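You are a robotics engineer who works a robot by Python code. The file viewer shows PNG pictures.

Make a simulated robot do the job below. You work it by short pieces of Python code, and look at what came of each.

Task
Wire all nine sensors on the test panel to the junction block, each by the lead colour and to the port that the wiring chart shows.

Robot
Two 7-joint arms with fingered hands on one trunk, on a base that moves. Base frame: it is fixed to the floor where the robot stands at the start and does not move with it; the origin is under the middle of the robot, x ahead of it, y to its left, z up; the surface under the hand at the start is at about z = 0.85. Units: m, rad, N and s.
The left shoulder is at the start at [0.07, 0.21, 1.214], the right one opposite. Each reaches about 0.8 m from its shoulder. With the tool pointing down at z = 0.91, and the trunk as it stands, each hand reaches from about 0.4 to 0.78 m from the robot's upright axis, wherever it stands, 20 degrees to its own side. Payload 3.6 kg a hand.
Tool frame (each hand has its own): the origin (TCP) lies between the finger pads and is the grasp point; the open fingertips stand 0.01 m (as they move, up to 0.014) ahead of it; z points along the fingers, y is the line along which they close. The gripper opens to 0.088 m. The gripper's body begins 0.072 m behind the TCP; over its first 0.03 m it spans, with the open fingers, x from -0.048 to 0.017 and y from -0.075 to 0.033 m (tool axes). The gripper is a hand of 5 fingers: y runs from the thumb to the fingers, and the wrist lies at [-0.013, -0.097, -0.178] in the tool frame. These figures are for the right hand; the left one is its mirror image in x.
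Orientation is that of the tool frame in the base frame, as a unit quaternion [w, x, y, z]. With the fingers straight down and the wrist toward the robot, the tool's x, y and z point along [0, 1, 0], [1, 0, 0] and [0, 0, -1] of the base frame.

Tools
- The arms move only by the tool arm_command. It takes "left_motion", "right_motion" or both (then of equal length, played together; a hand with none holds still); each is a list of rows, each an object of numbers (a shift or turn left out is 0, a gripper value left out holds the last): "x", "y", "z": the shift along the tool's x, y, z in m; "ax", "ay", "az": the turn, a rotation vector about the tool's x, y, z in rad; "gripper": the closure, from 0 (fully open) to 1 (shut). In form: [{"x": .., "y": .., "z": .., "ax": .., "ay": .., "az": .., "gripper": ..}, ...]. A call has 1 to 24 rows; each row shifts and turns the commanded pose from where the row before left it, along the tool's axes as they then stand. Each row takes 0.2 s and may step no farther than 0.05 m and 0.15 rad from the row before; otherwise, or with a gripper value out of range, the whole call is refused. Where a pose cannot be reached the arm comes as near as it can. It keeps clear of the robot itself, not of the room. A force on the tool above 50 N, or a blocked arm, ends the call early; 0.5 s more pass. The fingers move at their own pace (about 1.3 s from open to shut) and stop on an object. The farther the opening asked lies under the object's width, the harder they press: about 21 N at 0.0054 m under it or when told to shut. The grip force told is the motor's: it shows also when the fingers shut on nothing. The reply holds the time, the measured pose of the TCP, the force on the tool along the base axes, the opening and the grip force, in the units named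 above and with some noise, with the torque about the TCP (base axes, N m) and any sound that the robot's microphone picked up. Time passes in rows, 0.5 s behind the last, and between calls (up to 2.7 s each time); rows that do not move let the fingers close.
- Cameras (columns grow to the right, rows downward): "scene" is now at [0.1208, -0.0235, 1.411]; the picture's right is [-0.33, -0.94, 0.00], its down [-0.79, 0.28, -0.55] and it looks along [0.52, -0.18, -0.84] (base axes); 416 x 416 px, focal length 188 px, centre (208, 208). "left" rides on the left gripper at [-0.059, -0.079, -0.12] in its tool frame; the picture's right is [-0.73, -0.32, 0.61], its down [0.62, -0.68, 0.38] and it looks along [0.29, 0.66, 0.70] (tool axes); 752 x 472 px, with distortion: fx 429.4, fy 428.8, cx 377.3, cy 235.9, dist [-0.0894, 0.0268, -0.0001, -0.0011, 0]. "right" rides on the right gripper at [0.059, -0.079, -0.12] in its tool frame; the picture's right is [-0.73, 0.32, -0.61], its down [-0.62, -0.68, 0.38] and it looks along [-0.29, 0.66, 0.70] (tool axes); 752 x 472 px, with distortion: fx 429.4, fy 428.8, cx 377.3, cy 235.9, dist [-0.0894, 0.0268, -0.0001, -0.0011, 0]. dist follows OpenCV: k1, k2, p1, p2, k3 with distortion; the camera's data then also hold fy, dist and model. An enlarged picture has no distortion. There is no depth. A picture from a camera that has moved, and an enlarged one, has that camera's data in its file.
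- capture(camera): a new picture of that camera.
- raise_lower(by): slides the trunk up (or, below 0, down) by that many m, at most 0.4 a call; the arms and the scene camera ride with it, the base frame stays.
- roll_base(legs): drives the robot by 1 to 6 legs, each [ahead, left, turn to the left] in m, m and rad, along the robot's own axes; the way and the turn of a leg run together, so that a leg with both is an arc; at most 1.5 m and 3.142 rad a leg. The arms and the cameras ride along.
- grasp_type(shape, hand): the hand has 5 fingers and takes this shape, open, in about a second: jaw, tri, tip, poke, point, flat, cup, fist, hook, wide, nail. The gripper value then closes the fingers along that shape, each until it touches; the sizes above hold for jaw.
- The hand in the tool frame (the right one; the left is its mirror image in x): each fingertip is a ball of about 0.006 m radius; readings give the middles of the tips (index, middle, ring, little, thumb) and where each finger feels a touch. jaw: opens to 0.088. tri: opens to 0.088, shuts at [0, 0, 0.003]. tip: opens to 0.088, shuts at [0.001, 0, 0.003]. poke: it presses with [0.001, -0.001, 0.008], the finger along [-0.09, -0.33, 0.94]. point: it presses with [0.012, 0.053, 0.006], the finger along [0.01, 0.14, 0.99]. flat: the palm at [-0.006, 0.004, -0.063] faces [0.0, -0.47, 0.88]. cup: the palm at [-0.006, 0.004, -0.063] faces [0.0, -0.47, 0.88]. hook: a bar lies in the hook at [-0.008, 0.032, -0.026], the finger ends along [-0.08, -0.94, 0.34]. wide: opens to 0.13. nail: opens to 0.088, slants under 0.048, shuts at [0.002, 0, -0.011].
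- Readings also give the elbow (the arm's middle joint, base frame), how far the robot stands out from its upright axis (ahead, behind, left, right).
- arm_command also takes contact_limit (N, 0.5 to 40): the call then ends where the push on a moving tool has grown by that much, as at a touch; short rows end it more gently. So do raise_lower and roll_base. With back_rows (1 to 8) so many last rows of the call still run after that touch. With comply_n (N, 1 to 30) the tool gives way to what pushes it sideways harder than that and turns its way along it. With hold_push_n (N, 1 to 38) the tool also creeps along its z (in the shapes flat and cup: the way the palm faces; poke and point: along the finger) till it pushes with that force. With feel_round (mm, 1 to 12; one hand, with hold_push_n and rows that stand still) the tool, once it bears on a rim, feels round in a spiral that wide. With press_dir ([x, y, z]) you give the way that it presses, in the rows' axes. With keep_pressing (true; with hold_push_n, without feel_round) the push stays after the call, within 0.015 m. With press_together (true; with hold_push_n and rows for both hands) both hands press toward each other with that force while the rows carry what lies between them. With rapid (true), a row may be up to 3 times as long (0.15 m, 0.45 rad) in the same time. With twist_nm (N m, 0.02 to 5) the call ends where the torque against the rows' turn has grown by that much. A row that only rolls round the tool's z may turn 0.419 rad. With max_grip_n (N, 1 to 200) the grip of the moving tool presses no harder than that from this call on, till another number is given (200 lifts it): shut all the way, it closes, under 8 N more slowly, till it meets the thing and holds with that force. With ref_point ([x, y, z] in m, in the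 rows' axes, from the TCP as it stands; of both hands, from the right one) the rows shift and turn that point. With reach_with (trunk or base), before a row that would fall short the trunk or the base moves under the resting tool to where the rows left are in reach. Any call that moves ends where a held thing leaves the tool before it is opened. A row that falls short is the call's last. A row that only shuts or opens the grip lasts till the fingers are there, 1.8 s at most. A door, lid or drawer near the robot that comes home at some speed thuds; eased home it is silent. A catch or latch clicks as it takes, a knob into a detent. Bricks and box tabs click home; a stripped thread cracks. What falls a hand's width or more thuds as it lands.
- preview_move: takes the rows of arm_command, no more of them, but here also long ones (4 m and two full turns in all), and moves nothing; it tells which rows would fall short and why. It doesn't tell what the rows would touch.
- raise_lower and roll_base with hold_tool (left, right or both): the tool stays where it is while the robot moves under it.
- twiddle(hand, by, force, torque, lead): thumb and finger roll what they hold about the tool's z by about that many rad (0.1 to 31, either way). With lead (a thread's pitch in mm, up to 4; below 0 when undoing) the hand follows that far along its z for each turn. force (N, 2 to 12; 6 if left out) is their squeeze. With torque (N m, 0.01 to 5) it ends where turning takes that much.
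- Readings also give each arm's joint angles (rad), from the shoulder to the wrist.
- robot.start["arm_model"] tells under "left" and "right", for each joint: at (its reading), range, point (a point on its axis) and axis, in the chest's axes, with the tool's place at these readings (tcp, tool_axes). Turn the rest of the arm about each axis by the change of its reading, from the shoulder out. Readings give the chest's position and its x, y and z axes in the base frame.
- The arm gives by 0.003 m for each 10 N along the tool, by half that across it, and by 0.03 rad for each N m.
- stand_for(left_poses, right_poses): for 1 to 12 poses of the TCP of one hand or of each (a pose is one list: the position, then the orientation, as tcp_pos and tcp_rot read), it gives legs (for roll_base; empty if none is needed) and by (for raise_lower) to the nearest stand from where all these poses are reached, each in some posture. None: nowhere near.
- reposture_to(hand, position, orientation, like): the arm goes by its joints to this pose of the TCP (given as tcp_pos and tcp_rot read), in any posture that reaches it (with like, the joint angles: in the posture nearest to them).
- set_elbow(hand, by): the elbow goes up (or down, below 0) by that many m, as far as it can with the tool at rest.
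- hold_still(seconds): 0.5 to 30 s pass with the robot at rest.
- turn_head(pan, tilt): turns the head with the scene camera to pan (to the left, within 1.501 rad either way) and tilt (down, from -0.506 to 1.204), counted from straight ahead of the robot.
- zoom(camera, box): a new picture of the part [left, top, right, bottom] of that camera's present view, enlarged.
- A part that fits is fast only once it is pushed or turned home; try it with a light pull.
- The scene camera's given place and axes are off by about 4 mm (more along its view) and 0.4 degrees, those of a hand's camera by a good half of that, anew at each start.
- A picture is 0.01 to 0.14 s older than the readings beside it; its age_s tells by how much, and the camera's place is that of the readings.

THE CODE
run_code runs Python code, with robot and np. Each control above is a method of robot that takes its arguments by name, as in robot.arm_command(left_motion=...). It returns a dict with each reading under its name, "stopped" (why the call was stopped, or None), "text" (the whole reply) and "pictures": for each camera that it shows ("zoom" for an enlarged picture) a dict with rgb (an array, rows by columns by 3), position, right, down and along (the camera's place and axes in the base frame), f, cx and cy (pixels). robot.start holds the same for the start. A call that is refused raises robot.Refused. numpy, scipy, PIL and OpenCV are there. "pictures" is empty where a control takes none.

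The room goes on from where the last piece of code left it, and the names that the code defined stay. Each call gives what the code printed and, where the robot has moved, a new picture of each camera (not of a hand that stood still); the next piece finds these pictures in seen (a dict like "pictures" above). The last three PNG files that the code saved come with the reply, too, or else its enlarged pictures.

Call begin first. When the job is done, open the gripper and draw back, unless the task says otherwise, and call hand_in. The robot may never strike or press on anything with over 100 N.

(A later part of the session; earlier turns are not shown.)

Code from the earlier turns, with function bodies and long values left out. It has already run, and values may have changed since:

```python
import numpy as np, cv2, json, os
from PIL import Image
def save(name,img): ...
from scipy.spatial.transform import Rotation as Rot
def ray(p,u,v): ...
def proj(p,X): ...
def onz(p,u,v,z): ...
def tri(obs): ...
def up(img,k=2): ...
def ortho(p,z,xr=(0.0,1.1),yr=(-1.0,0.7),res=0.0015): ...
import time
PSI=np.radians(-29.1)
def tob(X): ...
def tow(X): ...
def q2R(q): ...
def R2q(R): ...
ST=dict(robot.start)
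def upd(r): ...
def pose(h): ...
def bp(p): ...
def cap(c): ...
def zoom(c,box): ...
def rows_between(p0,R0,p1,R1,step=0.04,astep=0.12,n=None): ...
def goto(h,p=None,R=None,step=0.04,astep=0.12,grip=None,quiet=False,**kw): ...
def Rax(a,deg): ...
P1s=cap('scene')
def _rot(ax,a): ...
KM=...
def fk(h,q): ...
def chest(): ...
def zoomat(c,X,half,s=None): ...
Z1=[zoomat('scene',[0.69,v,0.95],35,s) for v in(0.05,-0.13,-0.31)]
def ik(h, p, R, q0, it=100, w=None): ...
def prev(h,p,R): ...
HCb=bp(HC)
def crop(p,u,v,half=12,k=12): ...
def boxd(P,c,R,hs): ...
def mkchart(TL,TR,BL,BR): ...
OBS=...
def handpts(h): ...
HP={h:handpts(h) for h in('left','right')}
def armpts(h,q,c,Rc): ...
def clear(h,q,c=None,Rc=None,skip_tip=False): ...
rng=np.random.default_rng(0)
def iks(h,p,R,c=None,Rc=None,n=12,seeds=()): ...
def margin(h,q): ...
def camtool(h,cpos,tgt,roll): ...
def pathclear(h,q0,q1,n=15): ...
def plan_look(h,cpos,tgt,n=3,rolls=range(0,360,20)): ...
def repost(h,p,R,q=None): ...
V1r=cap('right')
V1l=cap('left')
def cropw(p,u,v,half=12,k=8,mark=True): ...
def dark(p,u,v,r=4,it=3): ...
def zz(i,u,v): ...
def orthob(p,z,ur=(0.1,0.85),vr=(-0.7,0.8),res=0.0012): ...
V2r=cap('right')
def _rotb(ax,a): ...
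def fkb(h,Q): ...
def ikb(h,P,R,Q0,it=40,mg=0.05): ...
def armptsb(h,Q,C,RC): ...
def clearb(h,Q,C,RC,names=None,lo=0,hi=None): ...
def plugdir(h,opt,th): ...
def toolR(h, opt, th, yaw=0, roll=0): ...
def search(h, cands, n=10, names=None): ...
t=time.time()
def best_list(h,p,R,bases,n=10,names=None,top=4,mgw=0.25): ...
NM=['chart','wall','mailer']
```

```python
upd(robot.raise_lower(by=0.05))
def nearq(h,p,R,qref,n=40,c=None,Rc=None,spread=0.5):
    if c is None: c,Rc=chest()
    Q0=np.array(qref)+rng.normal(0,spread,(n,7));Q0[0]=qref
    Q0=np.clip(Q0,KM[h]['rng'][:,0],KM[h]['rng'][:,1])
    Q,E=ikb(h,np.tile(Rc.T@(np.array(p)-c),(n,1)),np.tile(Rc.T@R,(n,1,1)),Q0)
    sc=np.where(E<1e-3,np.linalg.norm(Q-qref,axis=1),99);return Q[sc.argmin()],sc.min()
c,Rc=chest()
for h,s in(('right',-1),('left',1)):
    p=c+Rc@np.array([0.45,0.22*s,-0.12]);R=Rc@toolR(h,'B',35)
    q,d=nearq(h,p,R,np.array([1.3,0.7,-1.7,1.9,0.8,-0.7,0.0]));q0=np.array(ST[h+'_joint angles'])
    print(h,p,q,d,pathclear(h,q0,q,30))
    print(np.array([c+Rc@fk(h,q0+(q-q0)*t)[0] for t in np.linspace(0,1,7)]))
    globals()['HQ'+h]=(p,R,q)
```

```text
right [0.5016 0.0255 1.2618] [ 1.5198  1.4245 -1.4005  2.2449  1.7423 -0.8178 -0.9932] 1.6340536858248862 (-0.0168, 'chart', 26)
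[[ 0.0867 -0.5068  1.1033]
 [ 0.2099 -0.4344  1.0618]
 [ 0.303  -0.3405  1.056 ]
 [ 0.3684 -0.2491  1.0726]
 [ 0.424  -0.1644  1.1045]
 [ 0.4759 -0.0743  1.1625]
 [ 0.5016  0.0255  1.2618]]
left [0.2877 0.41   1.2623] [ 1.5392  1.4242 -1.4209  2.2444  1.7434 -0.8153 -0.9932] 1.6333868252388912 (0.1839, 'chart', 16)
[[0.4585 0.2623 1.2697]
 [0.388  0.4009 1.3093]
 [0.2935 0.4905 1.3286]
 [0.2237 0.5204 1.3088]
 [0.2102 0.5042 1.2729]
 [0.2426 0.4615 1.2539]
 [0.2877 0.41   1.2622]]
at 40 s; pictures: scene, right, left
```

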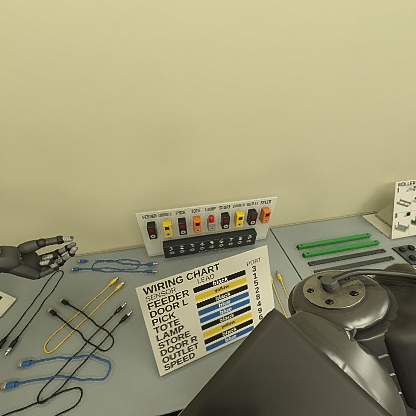

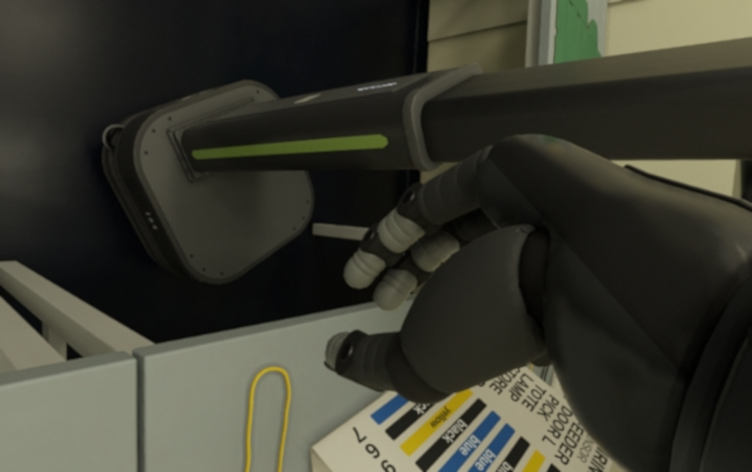

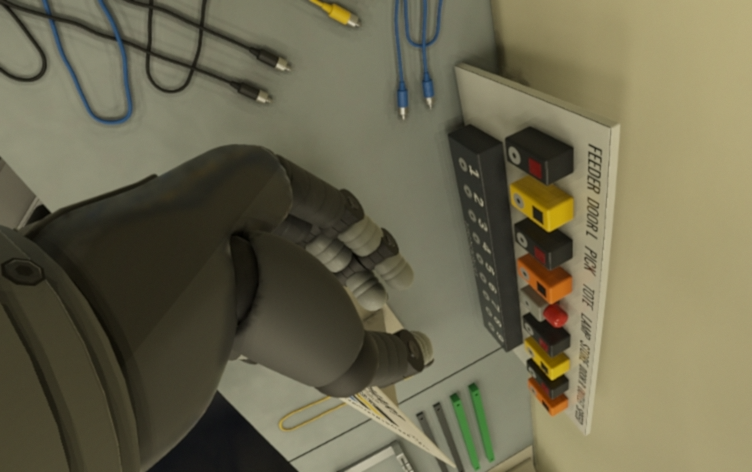

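```python
def cur(h): return np.array(ST[h+'_joint angles'],float)
def fkw(h,q):
    c,Rc=chest();p,R,_,_=fk(h,q);return c+Rc@p,Rc@R
def otherpts(h):
    o='left' if h=='right' else 'right';c,Rc=chest();return armpts(o,cur(o),c,Rc)
def pathscore(h,Qs,n=12,names=None):
    # Qs: (M,K,7) waypoint lists; least clearance along each
    M,K,_=Qs.shape;t=np.linspace(0,1,n)[None,None,:,None]
    Q=(Qs[:,:-1,None]+(Qs[:,1:,None]-Qs[:,:-1,None])*t).reshape(-1,7)
    c,Rc=chest();C=np.tile(c,(len(Q),1));RC=np.tile(Rc,(len(Q),1,1))
    P,rad,Pl=armptsb(h,Q,C,RC)
    d=np.min([(boxd(P,*OBS[k])-rad).min(1) for k in (names or OBS)],0)
    ds=(boxd(Pl[:,5:],np.array([-0.03,0,0.0]),np.eye(3),np.array([0.16,0.14,0.28]))-rad[5:]).min(1)
    O,ro=otherpts(h);O=O[4:];ro=ro[4:]
    do=(np.linalg.norm(P[:,4:,None]-O[None,None],axis=3)-rad[4:,None]-ro[None]).min((1,2))
    return np.minimum(np.minimum(d,ds+0.04),do).reshape(M,-1).min(1)
def jplan(h,q1,need=0.05):
    q0=cur(h);ends=min(pathscore(h,np.array([[q0,q0]]),2)[0],pathscore(h,np.array([[q1,q1]]),2)[0]);need=min(need,ends-0.005)
    s=pathscore(h,np.array([[q0,q1]]),30)[0]
    if s>=need: return [q1],s
    m=KM[h]['rng']
    for sp in(0.25,0.5,0.8):
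        W=np.clip(q0+(q1-q0)*rng.uniform(0.2,0.8,(300,1))+rng.normal(0,sp,(300,7)),m[:,0]+0.1,m[:,1]-0.1)
        Qs=np.stack([np.tile(q0,(300,1)),W,np.tile(q1,(300,1))],1);s=pathscore(h,Qs,16)
        L=np.linalg.norm(np.diff(Qs,axis=1),axis=2).sum(1)
        if (s>=need).any():
            i=np.where(s>=need,L,99).argmin();return [W[i],q1],s[i]
    return None,s.max()
def jmove(h,q1,p=None,R=None,need=0.05):
    W,s=jplan(h,q1,need)
    if W is None: raise RuntimeError('no path %s'%s)
    for i,q in enumerate(W):
        pp,RR=fkw(h,q)
        if i==len(W)-1 and p is not None: pp,RR=p,R
        r=repost(h,pp,RR,q)
        if r['stopped']: raise RuntimeError(r['stopped'])
    return s
p,R,q=HQright;print(jmove('right',q,p,R,0.08))
p,R,q=HQleft;print(jmove('left',q,p,R,0.08))
```

```text
right at [ 0.4494 -0.3196  1.1992] q [1.559, 2.325, -1.724, 1.871, 2.257, -1.129, 0.625]
right at [0.5022 0.0251 1.2625] q [1.656, 1.44, -1.52, 2.26, 1.761, -0.813, -0.988]
0.08224434618856605
left at [0.2883 0.4092 1.2623] q [1.147, 1.414, -1.03, 2.267, 1.684, -0.853, -0.97]
0.18410001832058998
at 49 s; pictures: scene, right, left
```

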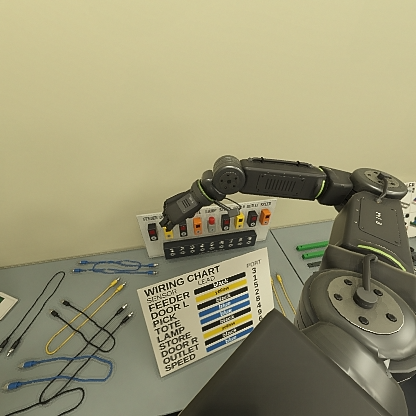

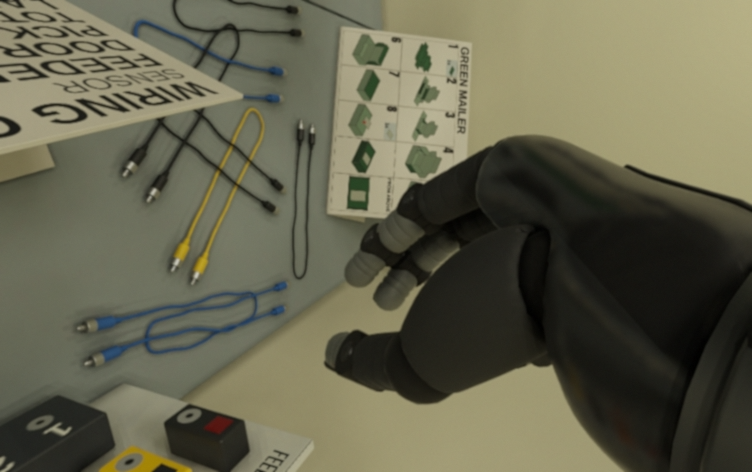

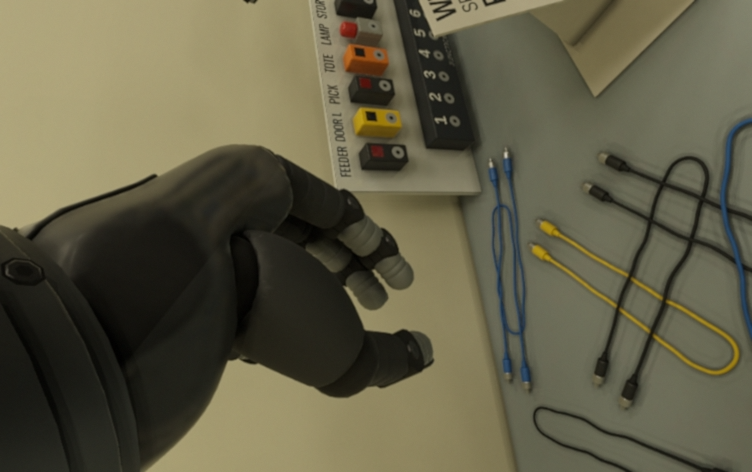

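```python
def base():
    x,y,hd=ST['robot x, y, heading'];p=tob([x,y,0]);return np.array([p[0],p[1],np.degrees(hd-PSI)])
def drive(u,v,hd=0,**kw):
    b=base();th=np.radians(b[2]);d=np.array([u-b[0],v-b[1]]);dth=np.radians(hd-b[2]);legs=[]
    def loc(d,th): return [float(np.cos(th)*d[0]+np.sin(th)*d[1]),float(-np.sin(th)*d[0]+np.cos(th)*d[1])]
    if abs(hd)<=abs(b[2]):
        if abs(dth)>0.012: legs.append([0,0,float(dth)]);th+=dth
        if np.linalg.norm(d)>0.004: legs.append(loc(d,th)+[0])
    else:
        if np.linalg.norm(d)>0.004: legs.append(loc(d,th)+[0])
        if abs(dth)>0.012: legs.append([0,0,float(dth)])
    if legs: r=upd(robot.roll_base(legs=legs,**kw))
    print('base',base(),'chest',chest()[0])
print(base())
drive(0.0,0.0,0)
drive(0.12,0.1,0)
upd(robot.turn_head(pan=0.0,tilt=0.9))
```

```text
[-0.0001  0.0011 29.4438]
base [-0.0009  0.0022 -0.5219] chest [0.0019 0.0016 1.3917]
base [ 0.1184  0.0928 -0.6365] chest [0.122  0.0932 1.3905]
at 55 s; pictures: scene, right, left
```

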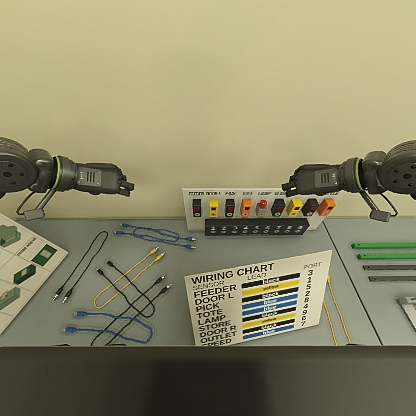

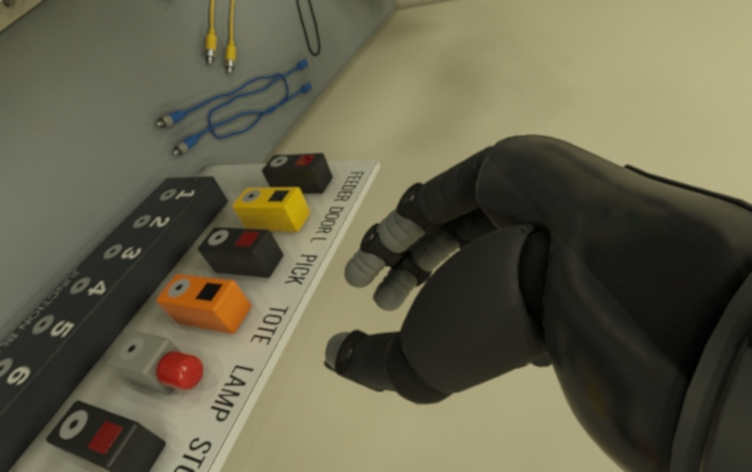

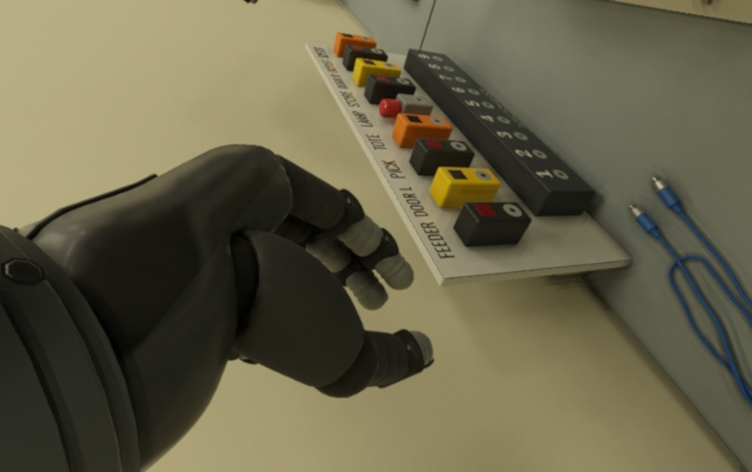

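```python
def interp(p0,R0,p1,R1,step=0.02,astep=0.08):
    rv=Rot.from_matrix(R0.T@R1).as_rotvec();n=max(1,int(np.ceil(np.linalg.norm(p1-p0)/step)),int(np.ceil(np.linalg.norm(rv)/astep)))
    return [(p0+(p1-p0)*t,R0@Rot.from_rotvec(rv*t).as_matrix()) for t in np.linspace(0,1,n+1)[1:]]
def simpath(h,way,q0=None,c=None,Rc=None,skip_tip=True,names=None):
    if c is None: c,Rc=chest()
    q=cur(h) if q0 is None else np.array(q0)
    p0,R0,_,_=fk(h,q);p0=c+Rc@p0;R0=Rc@R0;Qs=[];emax=0
    for p1,R1 in way:
        p1=np.array(p1,float)
        for p,R in interp(p0,R0,p1,R1):
            q,e=ik(h,Rc.T@(p-c),Rc.T@R,q,it=15);Qs.append(q);emax=max(emax,e)
        p0,R0=p1,R1
    Qs=np.array(Qs);P,rad,Pl=armptsb(h,Qs,np.tile(c,(len(Qs),1)),np.tile(Rc,(len(Qs),1,1)))
    keep=np.r_[0:16,20:len(rad)] if skip_tip else np.arange(len(rad))
    cl={k:round(float((boxd(P[:,keep],*OBS[k])-rad[keep]).min()),3) for k in (names or OBS)}
    m=KM[h]['rng']
    return dict(err=round(emax,4),mg=round(float(np.minimum(Qs-m[:,0],m[:,1]-Qs).min()),2),cl={k:v for k,v in cl.items() if v<0.06},q=Qs[-1],mincl=min(cl.values()))
def clr(h):
    c,Rc=chest();P,rad=armpts(h,cur(h),c,Rc);P=P+(pose(h)[0]-fkw(h,cur(h))[0])*np.r_[np.zeros(8),np.linspace(0,1,8),np.ones(len(rad)-16)][:,None]
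    out={}
    for k,o in OBS.items():
        d=boxd(P,*o)-rad
        if d.min()<0.07: out[k]=(round(float(d.min()),3),int(d.argmin()))
    return out
def rect(p,u,vr=(-0.42,0.18),zr=(0.84,1.08),res=0.0005):
    vs=np.arange(vr[1],vr[0],-res);zs=np.arange(zr[1],zr[0],-res);Z,V=np.meshgrid(zs,vs,indexing='ij')
    P=np.stack([np.full(V.size,u),V.ravel(),Z.ravel()],1);uv=proj(p,P).astype(np.float32)
    c=P-p['position'];dep=c@p['along'];uv[(dep<0.02)|(np.hypot(c@p['right'],c@p['down'])>1.5*dep)]=-10
    return cv2.remap(p['rgb'],uv[:,0].reshape(V.shape),uv[:,1].reshape(V.shape),cv2.INTER_CUBIC)
CAL=[]
def still(t=0.5): return upd(robot.hold_still(seconds=t))
def calshot(c):
    p=cap(c);p['cam']=c;CAL.append(p);return p
still();
for c in('left','right'): calshot(c)
s=cap('scene')
for v in(0.05,-0.13,-0.31):
    p=zoomat('scene',[0.69,v,0.95],35,s);p['cam']='scene';CAL.append(p)
for v0,nm in((V1r,'right'),(V1l,'left')): v0['cam']=nm;CAL.append(v0)
for z in Z1: z['cam']='scene';CAL.append(z)
save('a.png',np.vstack([rect(p,0.688) for p in CAL[:2]]+[np.max([rect(p,0.688) for p in CAL[2:5]],0)]))
for w in [([0.58,0.2,1.1],toolR('left','B',35)),([0.62,0.12,1.0],toolR('left','B',35))]:
    print(simpath('left',[w]))
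print(simpath('right',[([0.58,-0.3,1.25],toolR('right','B',35)),([0.6,-0.36,1.08],toolR('right','B',35))]))
```

```text
{'err': np.float64(0.0), 'mg': 0.22, 'cl': {}, 'q': array([ 0.8535,  1.0121, -1.2525,  2.1814,  0.8513, -0.6993, -0.5299]), 'mincl': 0.123}
{'err': np.float64(0.0), 'mg': 0.24, 'cl': {'sens': 0.056}, 'q': array([ 0.752 ,  0.6385, -1.3115,  1.7755,  0.6479, -0.6146, -0.5391]), 'mincl': 0.056}
{'err': np.float64(0.0), 'mg': 0.28, 'cl': {}, 'q': array([ 1.1064,  1.426 , -1.5628,  1.396 ,  2.5856, -0.8314, -2.43  ]), 'mincl': 0.099}
at 56 s; pictures: scene, a.png
```

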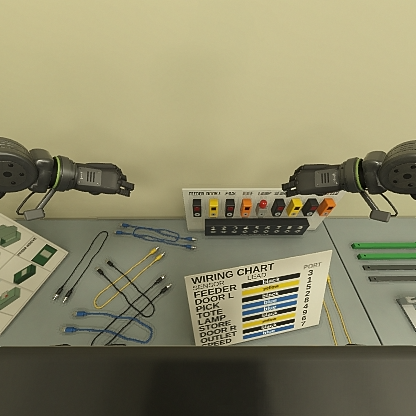

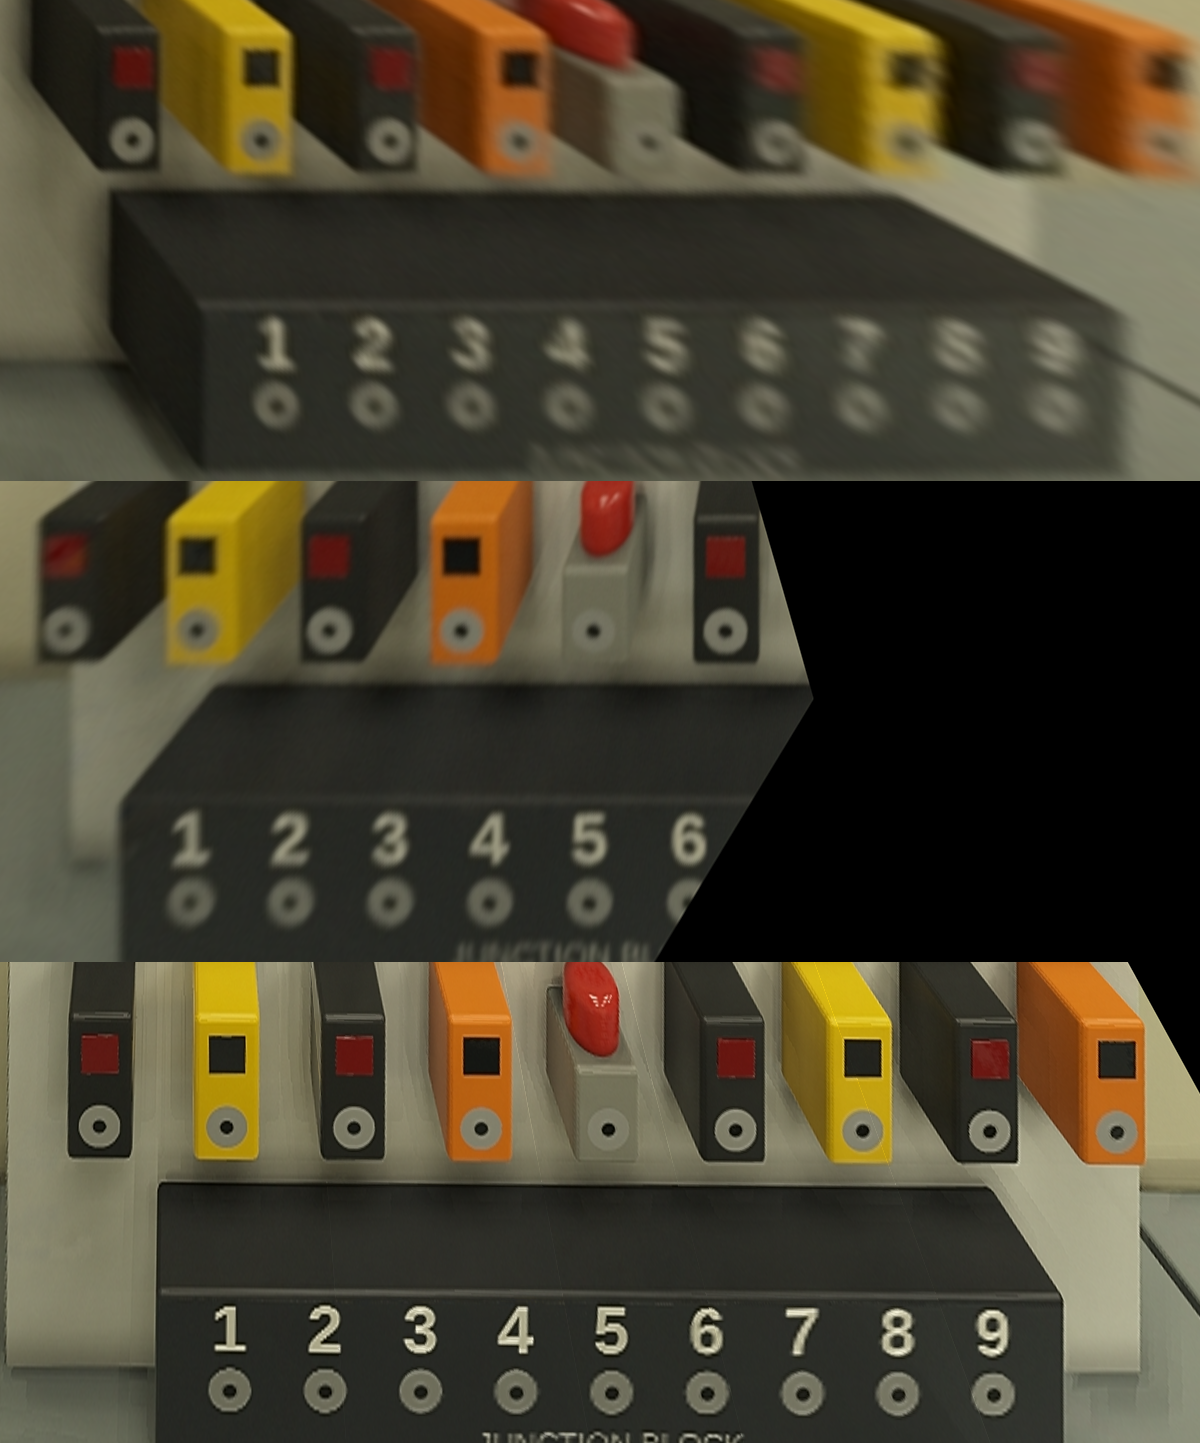

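```python
def show(h): print('   q',cur(h),'clr',clr(h))
goto('left',[0.58,0.24,1.12],toolR('left','B',35));show('left');still();calshot('left')
goto('right',[0.58,-0.3,1.25],toolR('right','B',35));show('right');still();calshot('right')
goto('right',[0.6,-0.36,1.1],toolR('right','B',35));show('right');still();calshot('right')
goto('left',[0.60,0.16,1.0],toolR('left','B',35));show('left');still();calshot('left')
save('a.png',np.vstack([rect(p,0.68,res=0.0007) for p in CAL[-4:]]))
```

```text
left at [0.5788 0.24   1.1188] err 0.0017 0.005 F [ 0.7378  0.5251 -0.1   ] elbow [0.3176 0.5764 1.2982]
   q [ 0.874  1.164 -1.199  2.232  1.04  -0.663 -0.66 ] clr {}
right at [ 0.5806 -0.3019  1.2506] err 0.0021 0.005 F [-0.3693  0.2522  0.9   ] elbow [ 0.194  -0.4224  1.3892]
   q [ 1.307  1.63  -1.26   1.834  2.234 -1.002 -1.763] clr {}
right at [ 0.5992 -0.3575  1.0997] err 0.0026 0.009 F [ 0.0297 -0.6702  0.    ] elbow [ 0.234  -0.4196  1.3597]
   q [ 1.058  1.485 -1.433  1.484  2.506 -0.855 -2.334] clr {}
left at [0.6018 0.1601 1.0015] err 0.0024 0.009 F [-0.6512  0.5531  0.    ] elbow [0.3542 0.5021 1.2136]
   q [ 0.705  0.794 -1.274  1.908  0.695 -0.595 -0.585] clr {}
at 64 s; pictures: scene, right, left, a.png
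```

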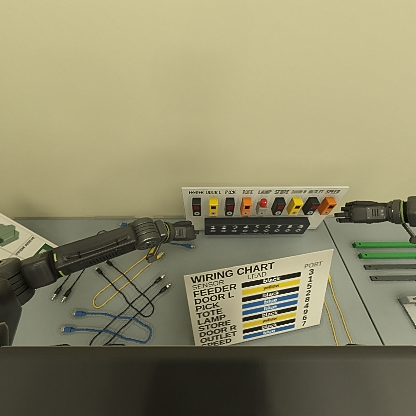

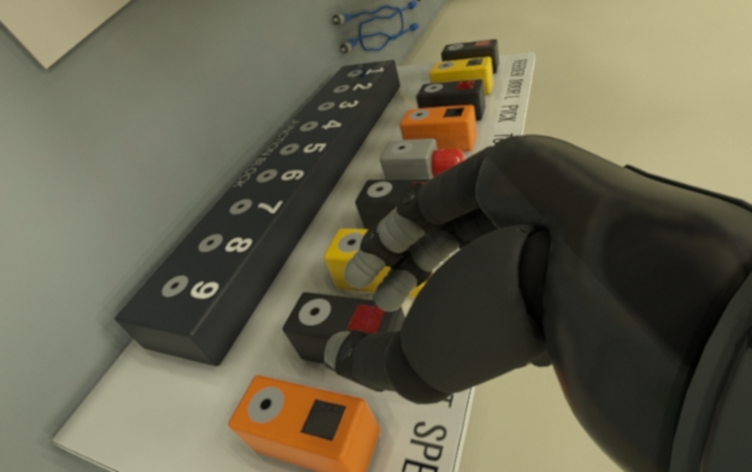

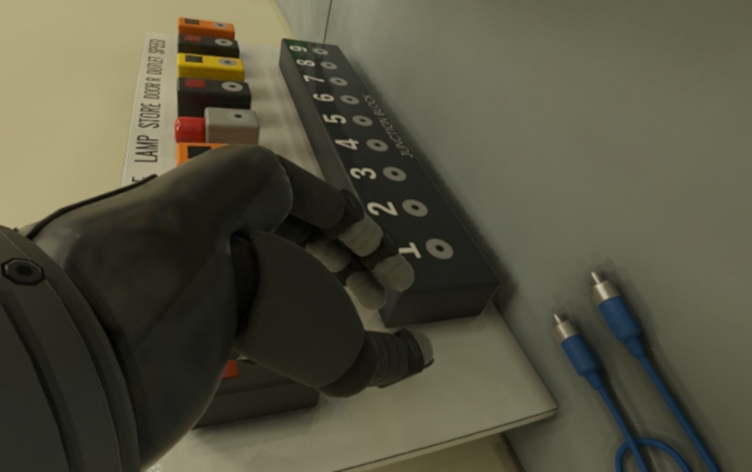

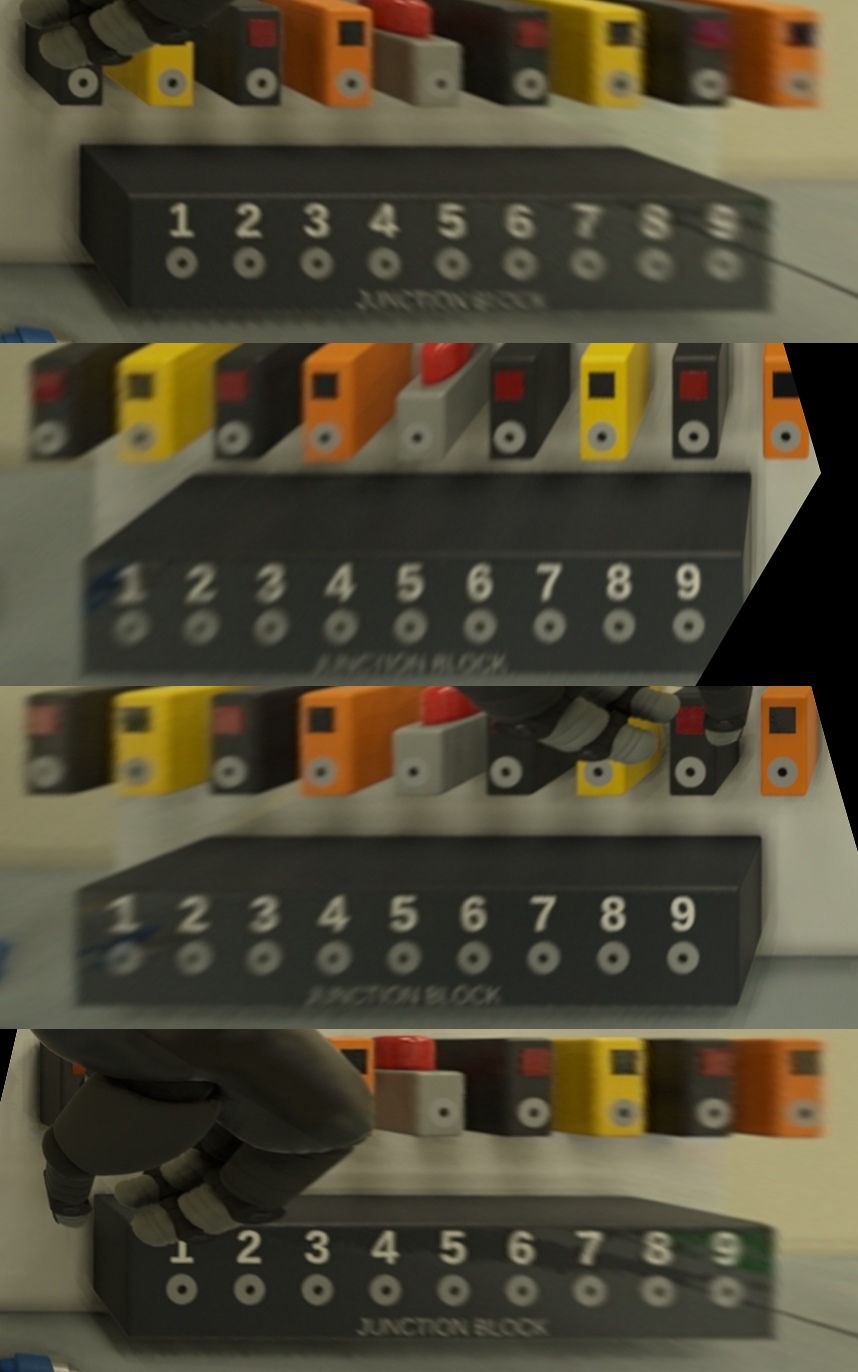

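```python
from scipy.optimize import least_squares
CC={c:np.zeros(6) for c in('left','right','scene')}
def corr(p,cc=None):
    x=CC[p['cam']] if cc is None else cc
    Rm=np.array([p['right'],p['down'],p['along']]).T;Rm=Rot.from_matrix(Rm).as_matrix()
    q=dict(p);q['position']=p['position']+Rm@x[:3];R2=Rm@Rot.from_rotvec(x[3:6]).as_matrix()
    q['right'],q['down'],q['along']=R2.T;return q
# params: u_s,u_p,yaw,v_c,z_s,z_p,pitch_s,pitch_p,dv
G=np.array([0.684,0.684,0,-0.125,1.002,0.888,0.0635,0.0478,0])
def socks(G):
    i=np.arange(9)-4;S=[]
    for u,z,pt,dv in((G[0],G[4],G[6],0),(G[1],G[5],G[7],G[8])):
        w=-i*pt+dv;S.append(np.stack([u-w*np.sin(G[2]),G[3]+w*np.cos(G[2]),np.full(9,z)],1))
    return np.vstack(S)
def ringt(res=0.0005):
    y,x=np.mgrid[-19:20,-19:20]*res;r=np.hypot(x,y)
    return cv2.GaussianBlur(((r>0.0034)).astype(np.float32),(0,0),2.0),(r<0.0085).astype(np.float32)
def detect(p,X,win=0.018):
    res=0.0005;hw=win+0.014
    im=rect(p,X[0],(X[1]-hw,X[1]+hw),(X[2]-hw,X[2]+hw),res)
    if (im.sum(2)==0).mean()>0.05: return None
    g=im[:,:,2].astype(np.float32)
    y,x=np.mgrid[-26:27,-26:27]*res;r=np.hypot(x,y)
    T=cv2.GaussianBlur(((r>0.0033)&(r<0.011)).astype(np.float32),(0,0),2.0)
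    m=cv2.matchTemplate(g,T,cv2.TM_CCOEFF_NORMED);_,s,_,(j,i)=cv2.minMaxLoc(m)
    if i in(0,m.shape[0]-1) or j in(0,m.shape[1]-1): return None
    di=0.5*(m[i-1,j]-m[i+1,j])/(m[i-1,j]-2*m[i,j]+m[i+1,j]);dj=0.5*(m[i,j-1]-m[i,j+1])/(m[i,j-1]-2*m[i,j]+m[i,j+1])
    Y=np.array([X[0],X[1]+hw-(j+dj+26)*res,X[2]+hw-(i+di+26)*res])
    return proj(p,Y),s,Y
def gather(win=0.02,th=0.72):
    O=[]
    for k,p in enumerate(CAL):
        pc=corr(p)
        for j,X in enumerate(socks(G)):
            if j==4: continue
            d=detect(pc,X,win)
            if d and d[1]>th: O.append((k,j,d[0]))
    return O
def ba(O,extra=None):
    global G
    n=len(CAL)
    def res(x,ret=False):
        g=x[:9];cc={c:x[9+6*i:15+6*i] for i,c in enumerate(('left','right','scene'))};pv=x[27:].reshape(n,6)
        S=socks(g);r=[];PC=[corr(p,cc[p['cam']]+pv[k]) for k,p in enumerate(CAL)]
        for k,p in enumerate(PC):
            oo=[o for o in O if o[0]==k]
            if not oo: continue
            uv=np.atleast_2d(proj(p,S[[o[1] for o in oo]]))
            r.append(((uv-np.array([o[2] for o in oo]))/(0.4 if CAL[k]['cam']!='scene' else 0.7)).ravel())
        r=np.concatenate(r)
        if ret: return r
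        pri=[cc[c]/(np.array([.002,.002,.003,.005,.005,.005])*(1.7 if c=='scene' else 1)) for c in cc]
        return np.concatenate([r]+pri+[(pv/np.array([.0004]*3+[.0012]*3)).ravel(),[(g[0]-g[1])/0.003,g[8]/0.003]])
    x0=np.r_[G,CC['left'],CC['right'],CC['scene'],np.zeros(6*n)]
    s=least_squares(res,x0,loss='soft_l1',f_scale=2,x_scale='jac',max_nfev=30)
    G=s.x[:9]
    for i,c in enumerate(('left','right','scene')): CC[c]=s.x[9+6*i:15+6*i]
    r=res(s.x,True);print('n',len(O),'median',np.median(abs(r)),'>3:',(abs(r)>3).sum());print('G',G);print(CC)
    try: print('sd',np.sqrt(np.diag(np.linalg.inv(s.jac.T@s.jac)))[:9])
    except Exception as e: print(e)
    return s.x[27:].reshape(n,6)
t=time.time()
O=gather(0.022);print([sum(o[0]==k for o in O) for k in range(len(CAL))]);ba(O)
O=gather(0.006);print([sum(o[0]==k for o in O) for k in range(len(CAL))]);pv=ba(O);print(pv*1000,time.time()-t)
```

```text
[15, 9, 6, 7, 7, 13, 14, 7, 7, 7, 16, 10, 9, 10]
n 137 median 0.3013037471149411 >3: 29
G [ 0.6753  0.6725 -0.0126 -0.1231  1.024   0.9032  0.0617  0.0458 -0.0002]
{'left': array([ 0.0003,  0.0012, -0.0037,  0.0031, -0.003 ,  0.008 ]), 'right': array([-0.003 ,  0.0107,  0.0002,  0.0129,  0.0059,  0.0121]), 'scene': array([-0.0031,  0.0004, -0.0057,  0.0098,  0.0116,  0.0046])}
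sd [0.0005 0.0005 0.0016 0.0006 0.0005 0.0006 0.0001 0.0001 0.0002]
[12, 10, 8, 8, 7, 14, 15, 8, 9, 8, 16, 12, 10, 12]
n 149 median 0.0803299557181195 >3: 0
G [ 0.6762  0.6724 -0.0036 -0.1228  1.0241  0.9043  0.0619  0.0459  0.0001]
{'left': array([ 0.0003,  0.0007, -0.0024,  0.0013, -0.0016, -0.0004]), 'right': array([-0.0007,  0.0012,  0.0029, -0.0043, -0.0001,  0.0007]), 'scene': array([-0.0009,  0.0001, -0.0075,  0.0094,  0.0074, -0.0011])}
sd [0.0004 0.0004 0.0012 0.0005 0.0005 0.0005 0.0001 0.0001 0.0001]
[[-0.1497 -0.3378 -0.0112  1.9856 -0.6988 -0.3411]
 [ 0.1729 -0.0241 -0.1715  0.4418  0.1471 -0.5151]
 [ 0.0203 -0.0413  0.0064  0.3143  0.1642 -0.0411]
 [ 0.0189 -0.0354  0.0043  0.2639  0.1565 -0.0352]
 [ 0.0213 -0.0229 -0.0205  0.2157  0.2054  0.0522]
 [-0.1731 -0.142   0.0184  0.5577 -0.2826  0.1066]
 [-0.1707  0.1502  0.0338 -1.5309 -0.3851 -0.0164]
 [-0.0332  0.0364 -0.0075 -0.2042 -0.1922 -0.0874]
 [-0.0216  0.0373 -0.0093 -0.2441 -0.1171 -0.0031]
 [-0.0181  0.0278 -0.0106 -0.1786 -0.0803  0.0931]
 [ 0.139  -0.1638  0.0961  0.152   1.072   0.6399]
 [ 0.0213  0.1283  0.1721 -0.8962  0.4352  0.409 ]
 [-0.0489  0.0844  0.0268 -0.3717 -0.3003  0.0321]
 [ 0.1933  0.3898 -0.161  -0.3193 -0.0202 -0.2918]] 29.766249179840088
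at 64 s; pictures: none, as the robot has not moved
```

```python
def cap0(c):
    p=bp(robot.capture(camera=c)['pictures'][c]);p['cam']=c;return p
def cap(c): return corr(cap0(c))
def zoom(c,box):
    p=bp(robot.zoom(camera=c,box=[float(b) for b in box])['pictures']['zoom']);p['cam']=c;return corr(p)
def calshot(c):
    p=cap0(c);CAL.append(p);return corr(p)
SK=socks(G);NAMES=['FEEDER','DOOR L','PICK','TOTE','LAMP','STORE','DOOR R','OUTLET','SPEED'];print(SK)
L=cap('left');S=cap('scene');Rr=cap('right')
zl=zoomat('left',[0.64,0.19,0.86],70,L);zs_=zoomat('scene',[0.64,0.19,0.86],35,S)
save('a.png',np.hstack([zl['rgb'],cv2.copyMakeBorder(zs_['rgb'],0,56,0,0,cv2.BORDER_CONSTANT)]))
A=corr(CAL[0]);B=corr(CAL[1]);Vr=corr(V1r);Vl=corr(V1l)
def hp(i): 
    g=i.astype(float).mean(2); return cv2.GaussianBlur(g,(0,0),1.5)-cv2.GaussianBlur(g,(0,0),8)
for z in np.arange(0.846,0.868,0.002):
    a,b,c_=[hp(ortho(p,z,(0.62,0.74),(0.24,0.4),0.001))[10:-10,10:-10].ravel() for p in(A,Vr,S)]
    print(round(z,3),np.corrcoef([a,b,c_])[[0,0,1],[1,2,2]])
HCb['cam']='scene';P1s['cam']='scene'
print('TL',tri([(corr(HCb),203.3,231.3),(corr(P1s),203.7,261.5),(Vr,146,431),(S,183.7,276)]))
print('TR',tri([(corr(HCb),399,251.3),(corr(P1s),368,281.3),(S,323,251)]))
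```

```text
[[ 0.6771  0.1248  1.0241]
 [ 0.6769  0.0629  1.0241]
 [ 0.6767  0.001   1.0241]
 [ 0.6765 -0.0609  1.0241]
 [ 0.6762 -0.1228  1.0241]
 [ 0.676  -0.1847  1.0241]
 [ 0.6758 -0.2466  1.0241]
 [ 0.6756 -0.3085  1.0241]
 [ 0.6753 -0.3704  1.0241]
 [ 0.6731  0.061   0.9043]
 [ 0.6729  0.0151  0.9043]
 [ 0.6727 -0.0309  0.9043]
 [ 0.6726 -0.0768  0.9043]
 [ 0.6724 -0.1227  0.9043]
 [ 0.6722 -0.1686  0.9043]
 [ 0.6721 -0.2146  0.9043]
 [ 0.6719 -0.2605  0.9043]
 [ 0.6718 -0.3064  0.9043]]
0.846 [ 0.0539 -0.0275 -0.018 ]
0.848 [ 0.1905 -0.0276 -0.015 ]
0.85 [ 0.3198 -0.0281 -0.0087]
0.852 [ 0.401  -0.028   0.0036]
0.854 [ 0.4098 -0.0271  0.0225]
0.856 [ 0.3535 -0.0238  0.0449]
0.858 [ 0.2624 -0.0203  0.0625]
0.86 [ 0.1634 -0.0149  0.072 ]
0.862 [ 0.0721 -0.0093  0.0727]
0.864 [-0.0007 -0.0046  0.0667]
0.866 [-0.0486 -0.0016  0.0561]
0.868 [-0.0748 -0.0009  0.0424]
TL (array([0.4115, 0.1502, 1.113 ]), [0.0017, 0.0012, 0.0016, 0.0015])
TR (array([ 0.467 , -0.2419,  1.1289]), [0.007, 0.0094, 0.0162])
at 64 s; pictures: a.png
```

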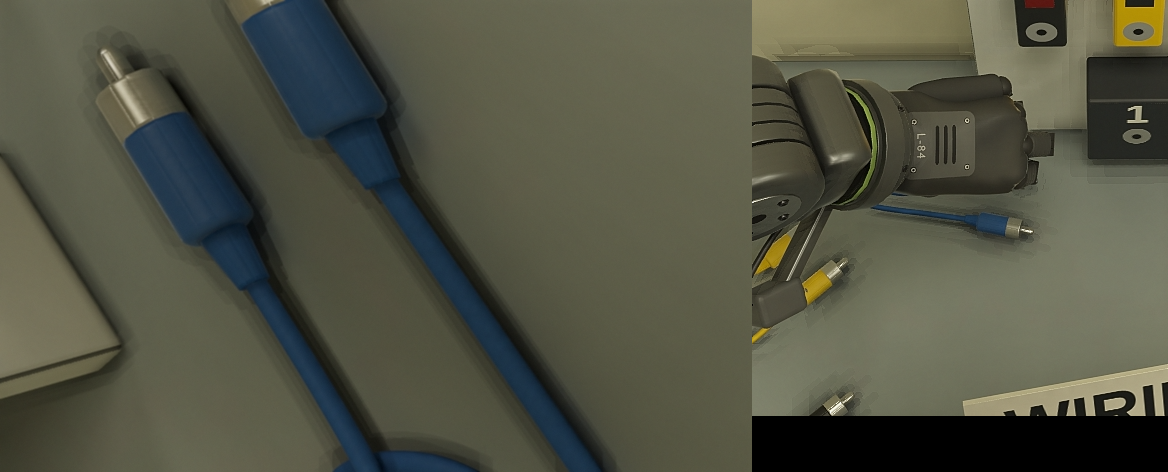

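```python
ZT=0.851
def setobs():
    global OBS
    OBS={'bench':(np.array([0.477,0,ZT-0.02]),np.eye(3),np.array([0.3,3,0.02])),
 'side':(np.array([-0.8,0.74,ZT-0.02]),np.eye(3),np.array([0.977,0.3,0.02])),
 'wall':(np.array([1.275,0,1]),np.eye(3),np.array([0.5,3,2])),
 'chart':mkchart([0.411,0.152,1.116],[0.478,-0.252,1.116],[0.258,0.125,ZT],[0.33,-0.283,ZT]),
 'plate':mkchart([0.453,0.157,ZT+0.003],[0.523,-0.25,ZT+0.003],[0.26,0.125,ZT+0.002],[0.334,-0.285,ZT+0.002]),
 'panel':(np.array([0.728,-0.123,0.985]),np.eye(3),np.array([0.01,0.305,0.135])),
 'sens':(np.array([0.70,-0.123,1.044]),np.eye(3),np.array([0.024,0.265,0.036])),
 'block':(np.array([0.70,-0.123,0.911]),np.eye(3),np.array([0.0276,0.22,0.042])),
 'mailer':(np.array([0.42,0.85,0.98]),np.eye(3),np.array([0.22,0.155,0.15]))}
setobs()
pts=[onz(zl,u,v,0.858) for u,v in[(104,47),(130,88),(158,130),(222,232),(257,285)]]
print([round(float(np.linalg.norm(p-pts[0])),4) for p in pts])
print('body w',np.linalg.norm(onz(zl,150,195,0.858)-onz(zl,217,158,0.858)),'pin',np.linalg.norm(onz(zl,102,70,0.858)-onz(zl,123,57,0.858)),'cord',np.linalg.norm(onz(zl,290,363,0.853)-onz(zl,309,353,0.853)))
print('panel',tri([(A,441,285),(B,379,161)]),tri([(A,631,264),(L,557,410)]))
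goto('left',[0.56,0.24,1.2],toolR('left','B',35));goto('right',[0.52,-0.4,1.25],toolR('right','B',35));show('left');show('right')
print(simpath('left',[([0.45,0.6,1.3],toolR('left','B',35))]))
```

```text
[0.0, 0.0097, 0.0193, 0.0406, 0.051]
body w 0.01942510534985527 pin 0.006670531150232755 cord 0.005075786989894159
panel (array([0.7204, 0.1793, 1.1182]), [0.0013, 0.0013]) (array([0.7267, 0.174 , 0.8397]), [0.0013, 0.0013])
left at [0.5566 0.2409 1.1979] err 0.0041 0.004 F [0.7477 0.3017 0.    ] elbow [0.3064 0.5877 1.3297]
right at [ 0.5195 -0.402   1.2485] err 0.0026 0.007 F [ 0.2234  0.0099 -1.5   ] elbow [ 0.1438 -0.4222  1.3985]
   q [ 1.025  1.253 -1.093  2.389  1.234 -0.813 -0.606] clr {}
   q [ 1.3    1.805 -1.3    1.644  2.426 -1.213 -2.1  ] clr {}
{'err': np.float64(0.0001), 'mg': 0.07, 'cl': {}, 'q': array([ 1.2554,  2.0497, -1.1983,  1.7248,  2.5368, -1.3397, -2.1319]), 'mincl': 0.171}
at 68 s; pictures: scene, right, left
```

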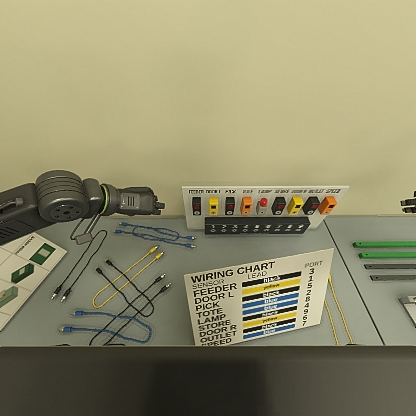

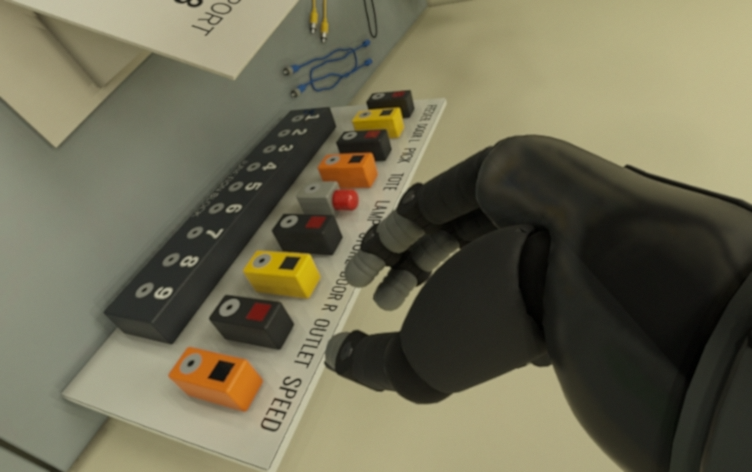

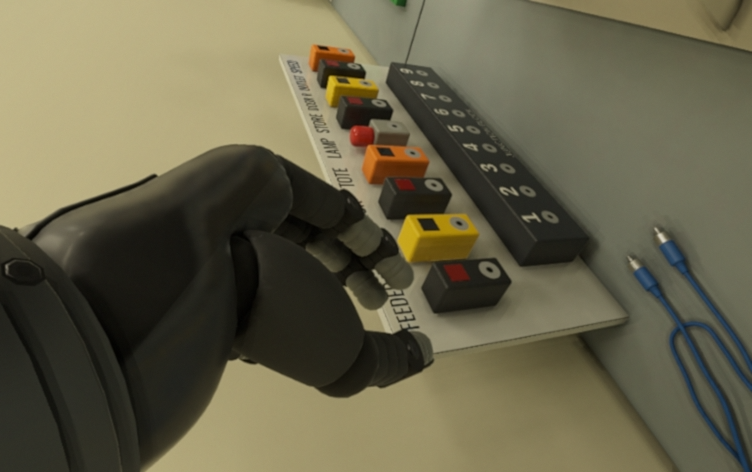

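```python
from PIL import ImageDraw
def topview(p,ur,vr,z=None,res=0.0005,grid=0.02,marks=()):
    z=ZT+0.0072 if z is None else z
    im=Image.fromarray(ortho(p,z,ur,vr,res));d=ImageDraw.Draw(im)
    for u in np.arange(np.ceil(ur[0]/grid)*grid,ur[1],grid):
        y=(ur[1]-u)/res;d.line([(0,y),(8,y)],fill=(255,0,0));d.text((10,y-5),'%.2f'%u,fill=(255,0,0))
        for v in np.arange(np.ceil(vr[0]/grid)*grid,vr[1],grid):
            x=(vr[1]-v)/res;d.ellipse([x-1,y-1,x+1,y+1],fill=(255,0,0))
    for v in np.arange(np.ceil(vr[0]/grid)*grid,vr[1],grid):
        x=(vr[1]-v)/res;d.text((x-12,2),'%.2f'%v,fill=(255,0,0))
    for m in marks:
        d.line([((vr[1]-a[1])/res,(ur[1]-a[0])/res) for a in m],fill=(0,255,255))
    return np.array(im)
def mosaic(ims,cols=None):
    cols=cols or len(ims);H=max(i.shape[0] for i in ims);W=max(i.shape[1] for i in ims)
    if cols==len(ims): return np.hstack([cv2.copyMakeBorder(i,0,H-i.shape[0],0,4,cv2.BORDER_CONSTANT) for i in ims])
    ims=[cv2.copyMakeBorder(i,0,H-i.shape[0],0,W-i.shape[1],cv2.BORDER_CONSTANT) for i in ims]
    while len(ims)%cols: ims.append(np.zeros((H,W,3),np.uint8))
    return np.vstack([np.hstack(ims[i:i+cols]) for i in range(0,len(ims),cols)])
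drive(0.13,-0.09,0)
for h in('left','right'): upd(robot.grasp_type(shape='tip',hand=h));upd(robot.arm_command(**{h+'_motion':[{'gripper':0.68}]}))
print(ST['right_width'],ST['right_fingertips'])
upd(robot.turn_head(pan=-0.3,tilt=1.0))
S=cap('scene');z=zoomat('scene',[0.48,-0.36,ZT],40,S)
save('a.png',topview(z,(0.36,0.6),(-0.48,-0.24),res=0.0004))
show('left');show('right')
for cz in(1.39,1.3,1.25):
  print(cz,[(np.round(l[1],2),l[2],l[3]) for l in best_list('right',[0.48,-0.37,0.86],toolR('right','B',40),[(0.13,-0.09,0,cz)],n=60,names=NM)])
```

```text
base [ 0.1317 -0.0904 -0.7511] chest [ 0.1327 -0.0898  1.3823]
0.0271 [[-0.0004, 0.0193, 0.0034], [-0.0076, -0.0037, -0.0403], [-0.0212, -0.0056, -0.0466], [-0.0309, -0.0071, -0.0518], [-0.0002, -0.0208, 0.0016]]
   q [ 1.023  1.255 -1.093  2.393  1.23  -0.812 -0.604] clr {}
   q [ 1.299  1.808 -1.302  1.649  2.428 -1.204 -2.093] clr {}
1.39 [(array([ 0.19,  1.14, -1.26,  1.61,  0.4 ,  0.24, -0.62]), 0.08, 0.9)]
1.3 [(array([ 0.83,  1.38, -1.9 ,  1.95, -2.  , -0.2 ,  1.95]), 0.08, 0.56)]
1.25 [(array([-0.69,  1.03,  0.06,  2.11,  1.55, -0.51, -1.87]), 0.08, 0.41)]
at 78 s; pictures: scene, right, left, a.png
```

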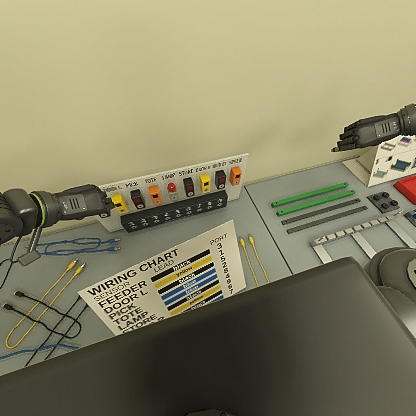

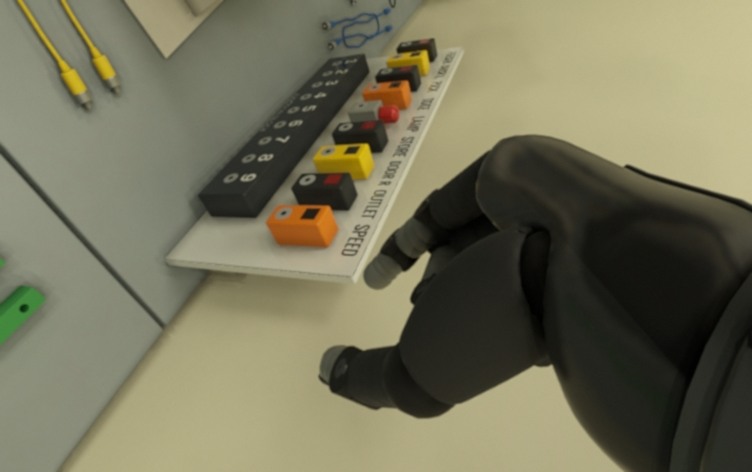

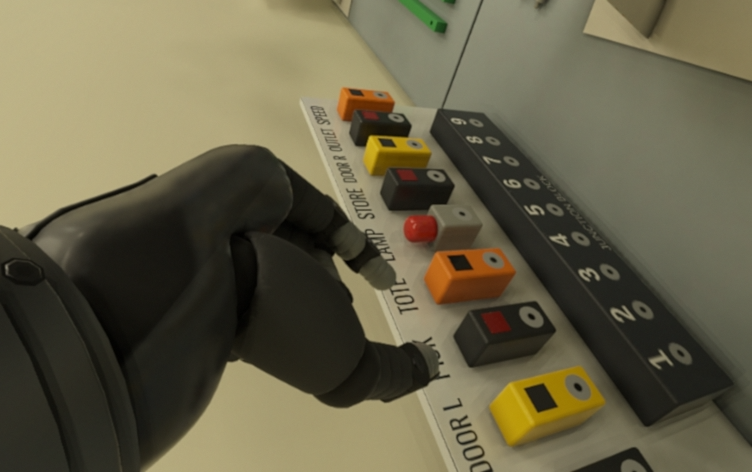

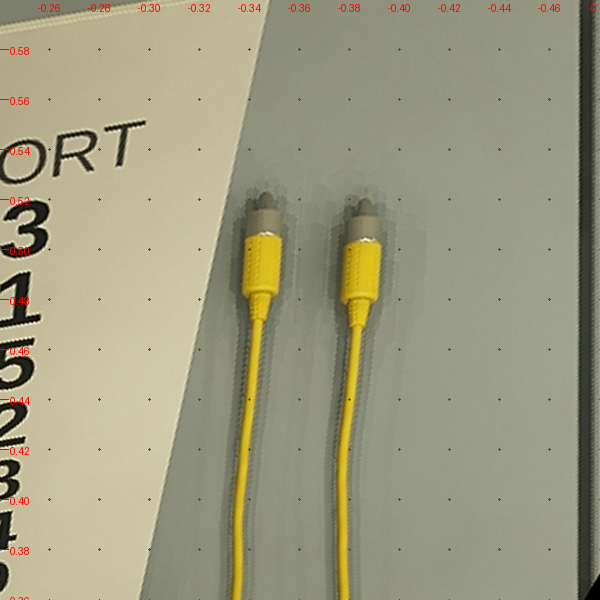

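```python
TH=40
GP={'right':np.array([0,-0.001,0.0027]),'left':np.array([0,-0.0005,0.0027])}
def fine(h,p,R,n=2,tol=0.0008):
    for _ in range(n):
        p0,R0=pose(h)
        if np.linalg.norm(p0-p)<tol and np.linalg.norm(Rot.from_matrix(R0.T@R).as_rotvec())<0.008: break
        goto(h,p,R,quiet=True)
R=toolR('right','B',TH,-5);pk=np.array([0.492,-0.345,ZT+0.0072])
print(simpath('right',[([0.5,-0.42,1.1],R),(pk+[0,0,0.07],R),(pk,R),([0.6,-0.33,0.93],toolR('right','B',TH)),([0.65,-0.306,0.904],toolR('right','B',TH))]))
goto('right',[0.5,-0.42,1.1],R);show('right')
goto('right',pk+[0,0,0.07],R);show('right');still()
P=cap('right');z=zoomat('right',pk,90,P)
save('a.png',topview(z,(0.44,0.55),(-0.41,-0.3),res=0.0002,grid=0.01))
```

```text
{'err': np.float64(0.0019), 'mg': 0.26, 'cl': {'bench': 0.03, 'chart': 0.049, 'plate': 0.049, 'panel': 0.059, 'sens': 0.041, 'block': 0.015}, 'q': array([ 1.2059,  0.7975, -2.2152,  1.4196,  1.1788,  0.2611, -0.8143]), 'mincl': 0.015}
right at [ 0.5039 -0.4192  1.102 ] err 0.0044 0.001 F [0.0775 0.272  0.    ] elbow [ 0.161  -0.6075  1.3979]
   q [ 1.061  1.794 -1.66   2.255  2.185 -0.25  -2.007] clr {}
right at [ 0.4903 -0.3448  0.9271] err 0.0021 0.007 F [ 0.3792 -0.4756 -0.3   ] elbow [ 0.2945 -0.5847  1.3063]
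   q [ 1.047  1.243 -2.189  1.965  1.829  0.356 -1.782] clr {'chart': (0.048, 25)}
at 84 s; pictures: scene, right, a.png
```

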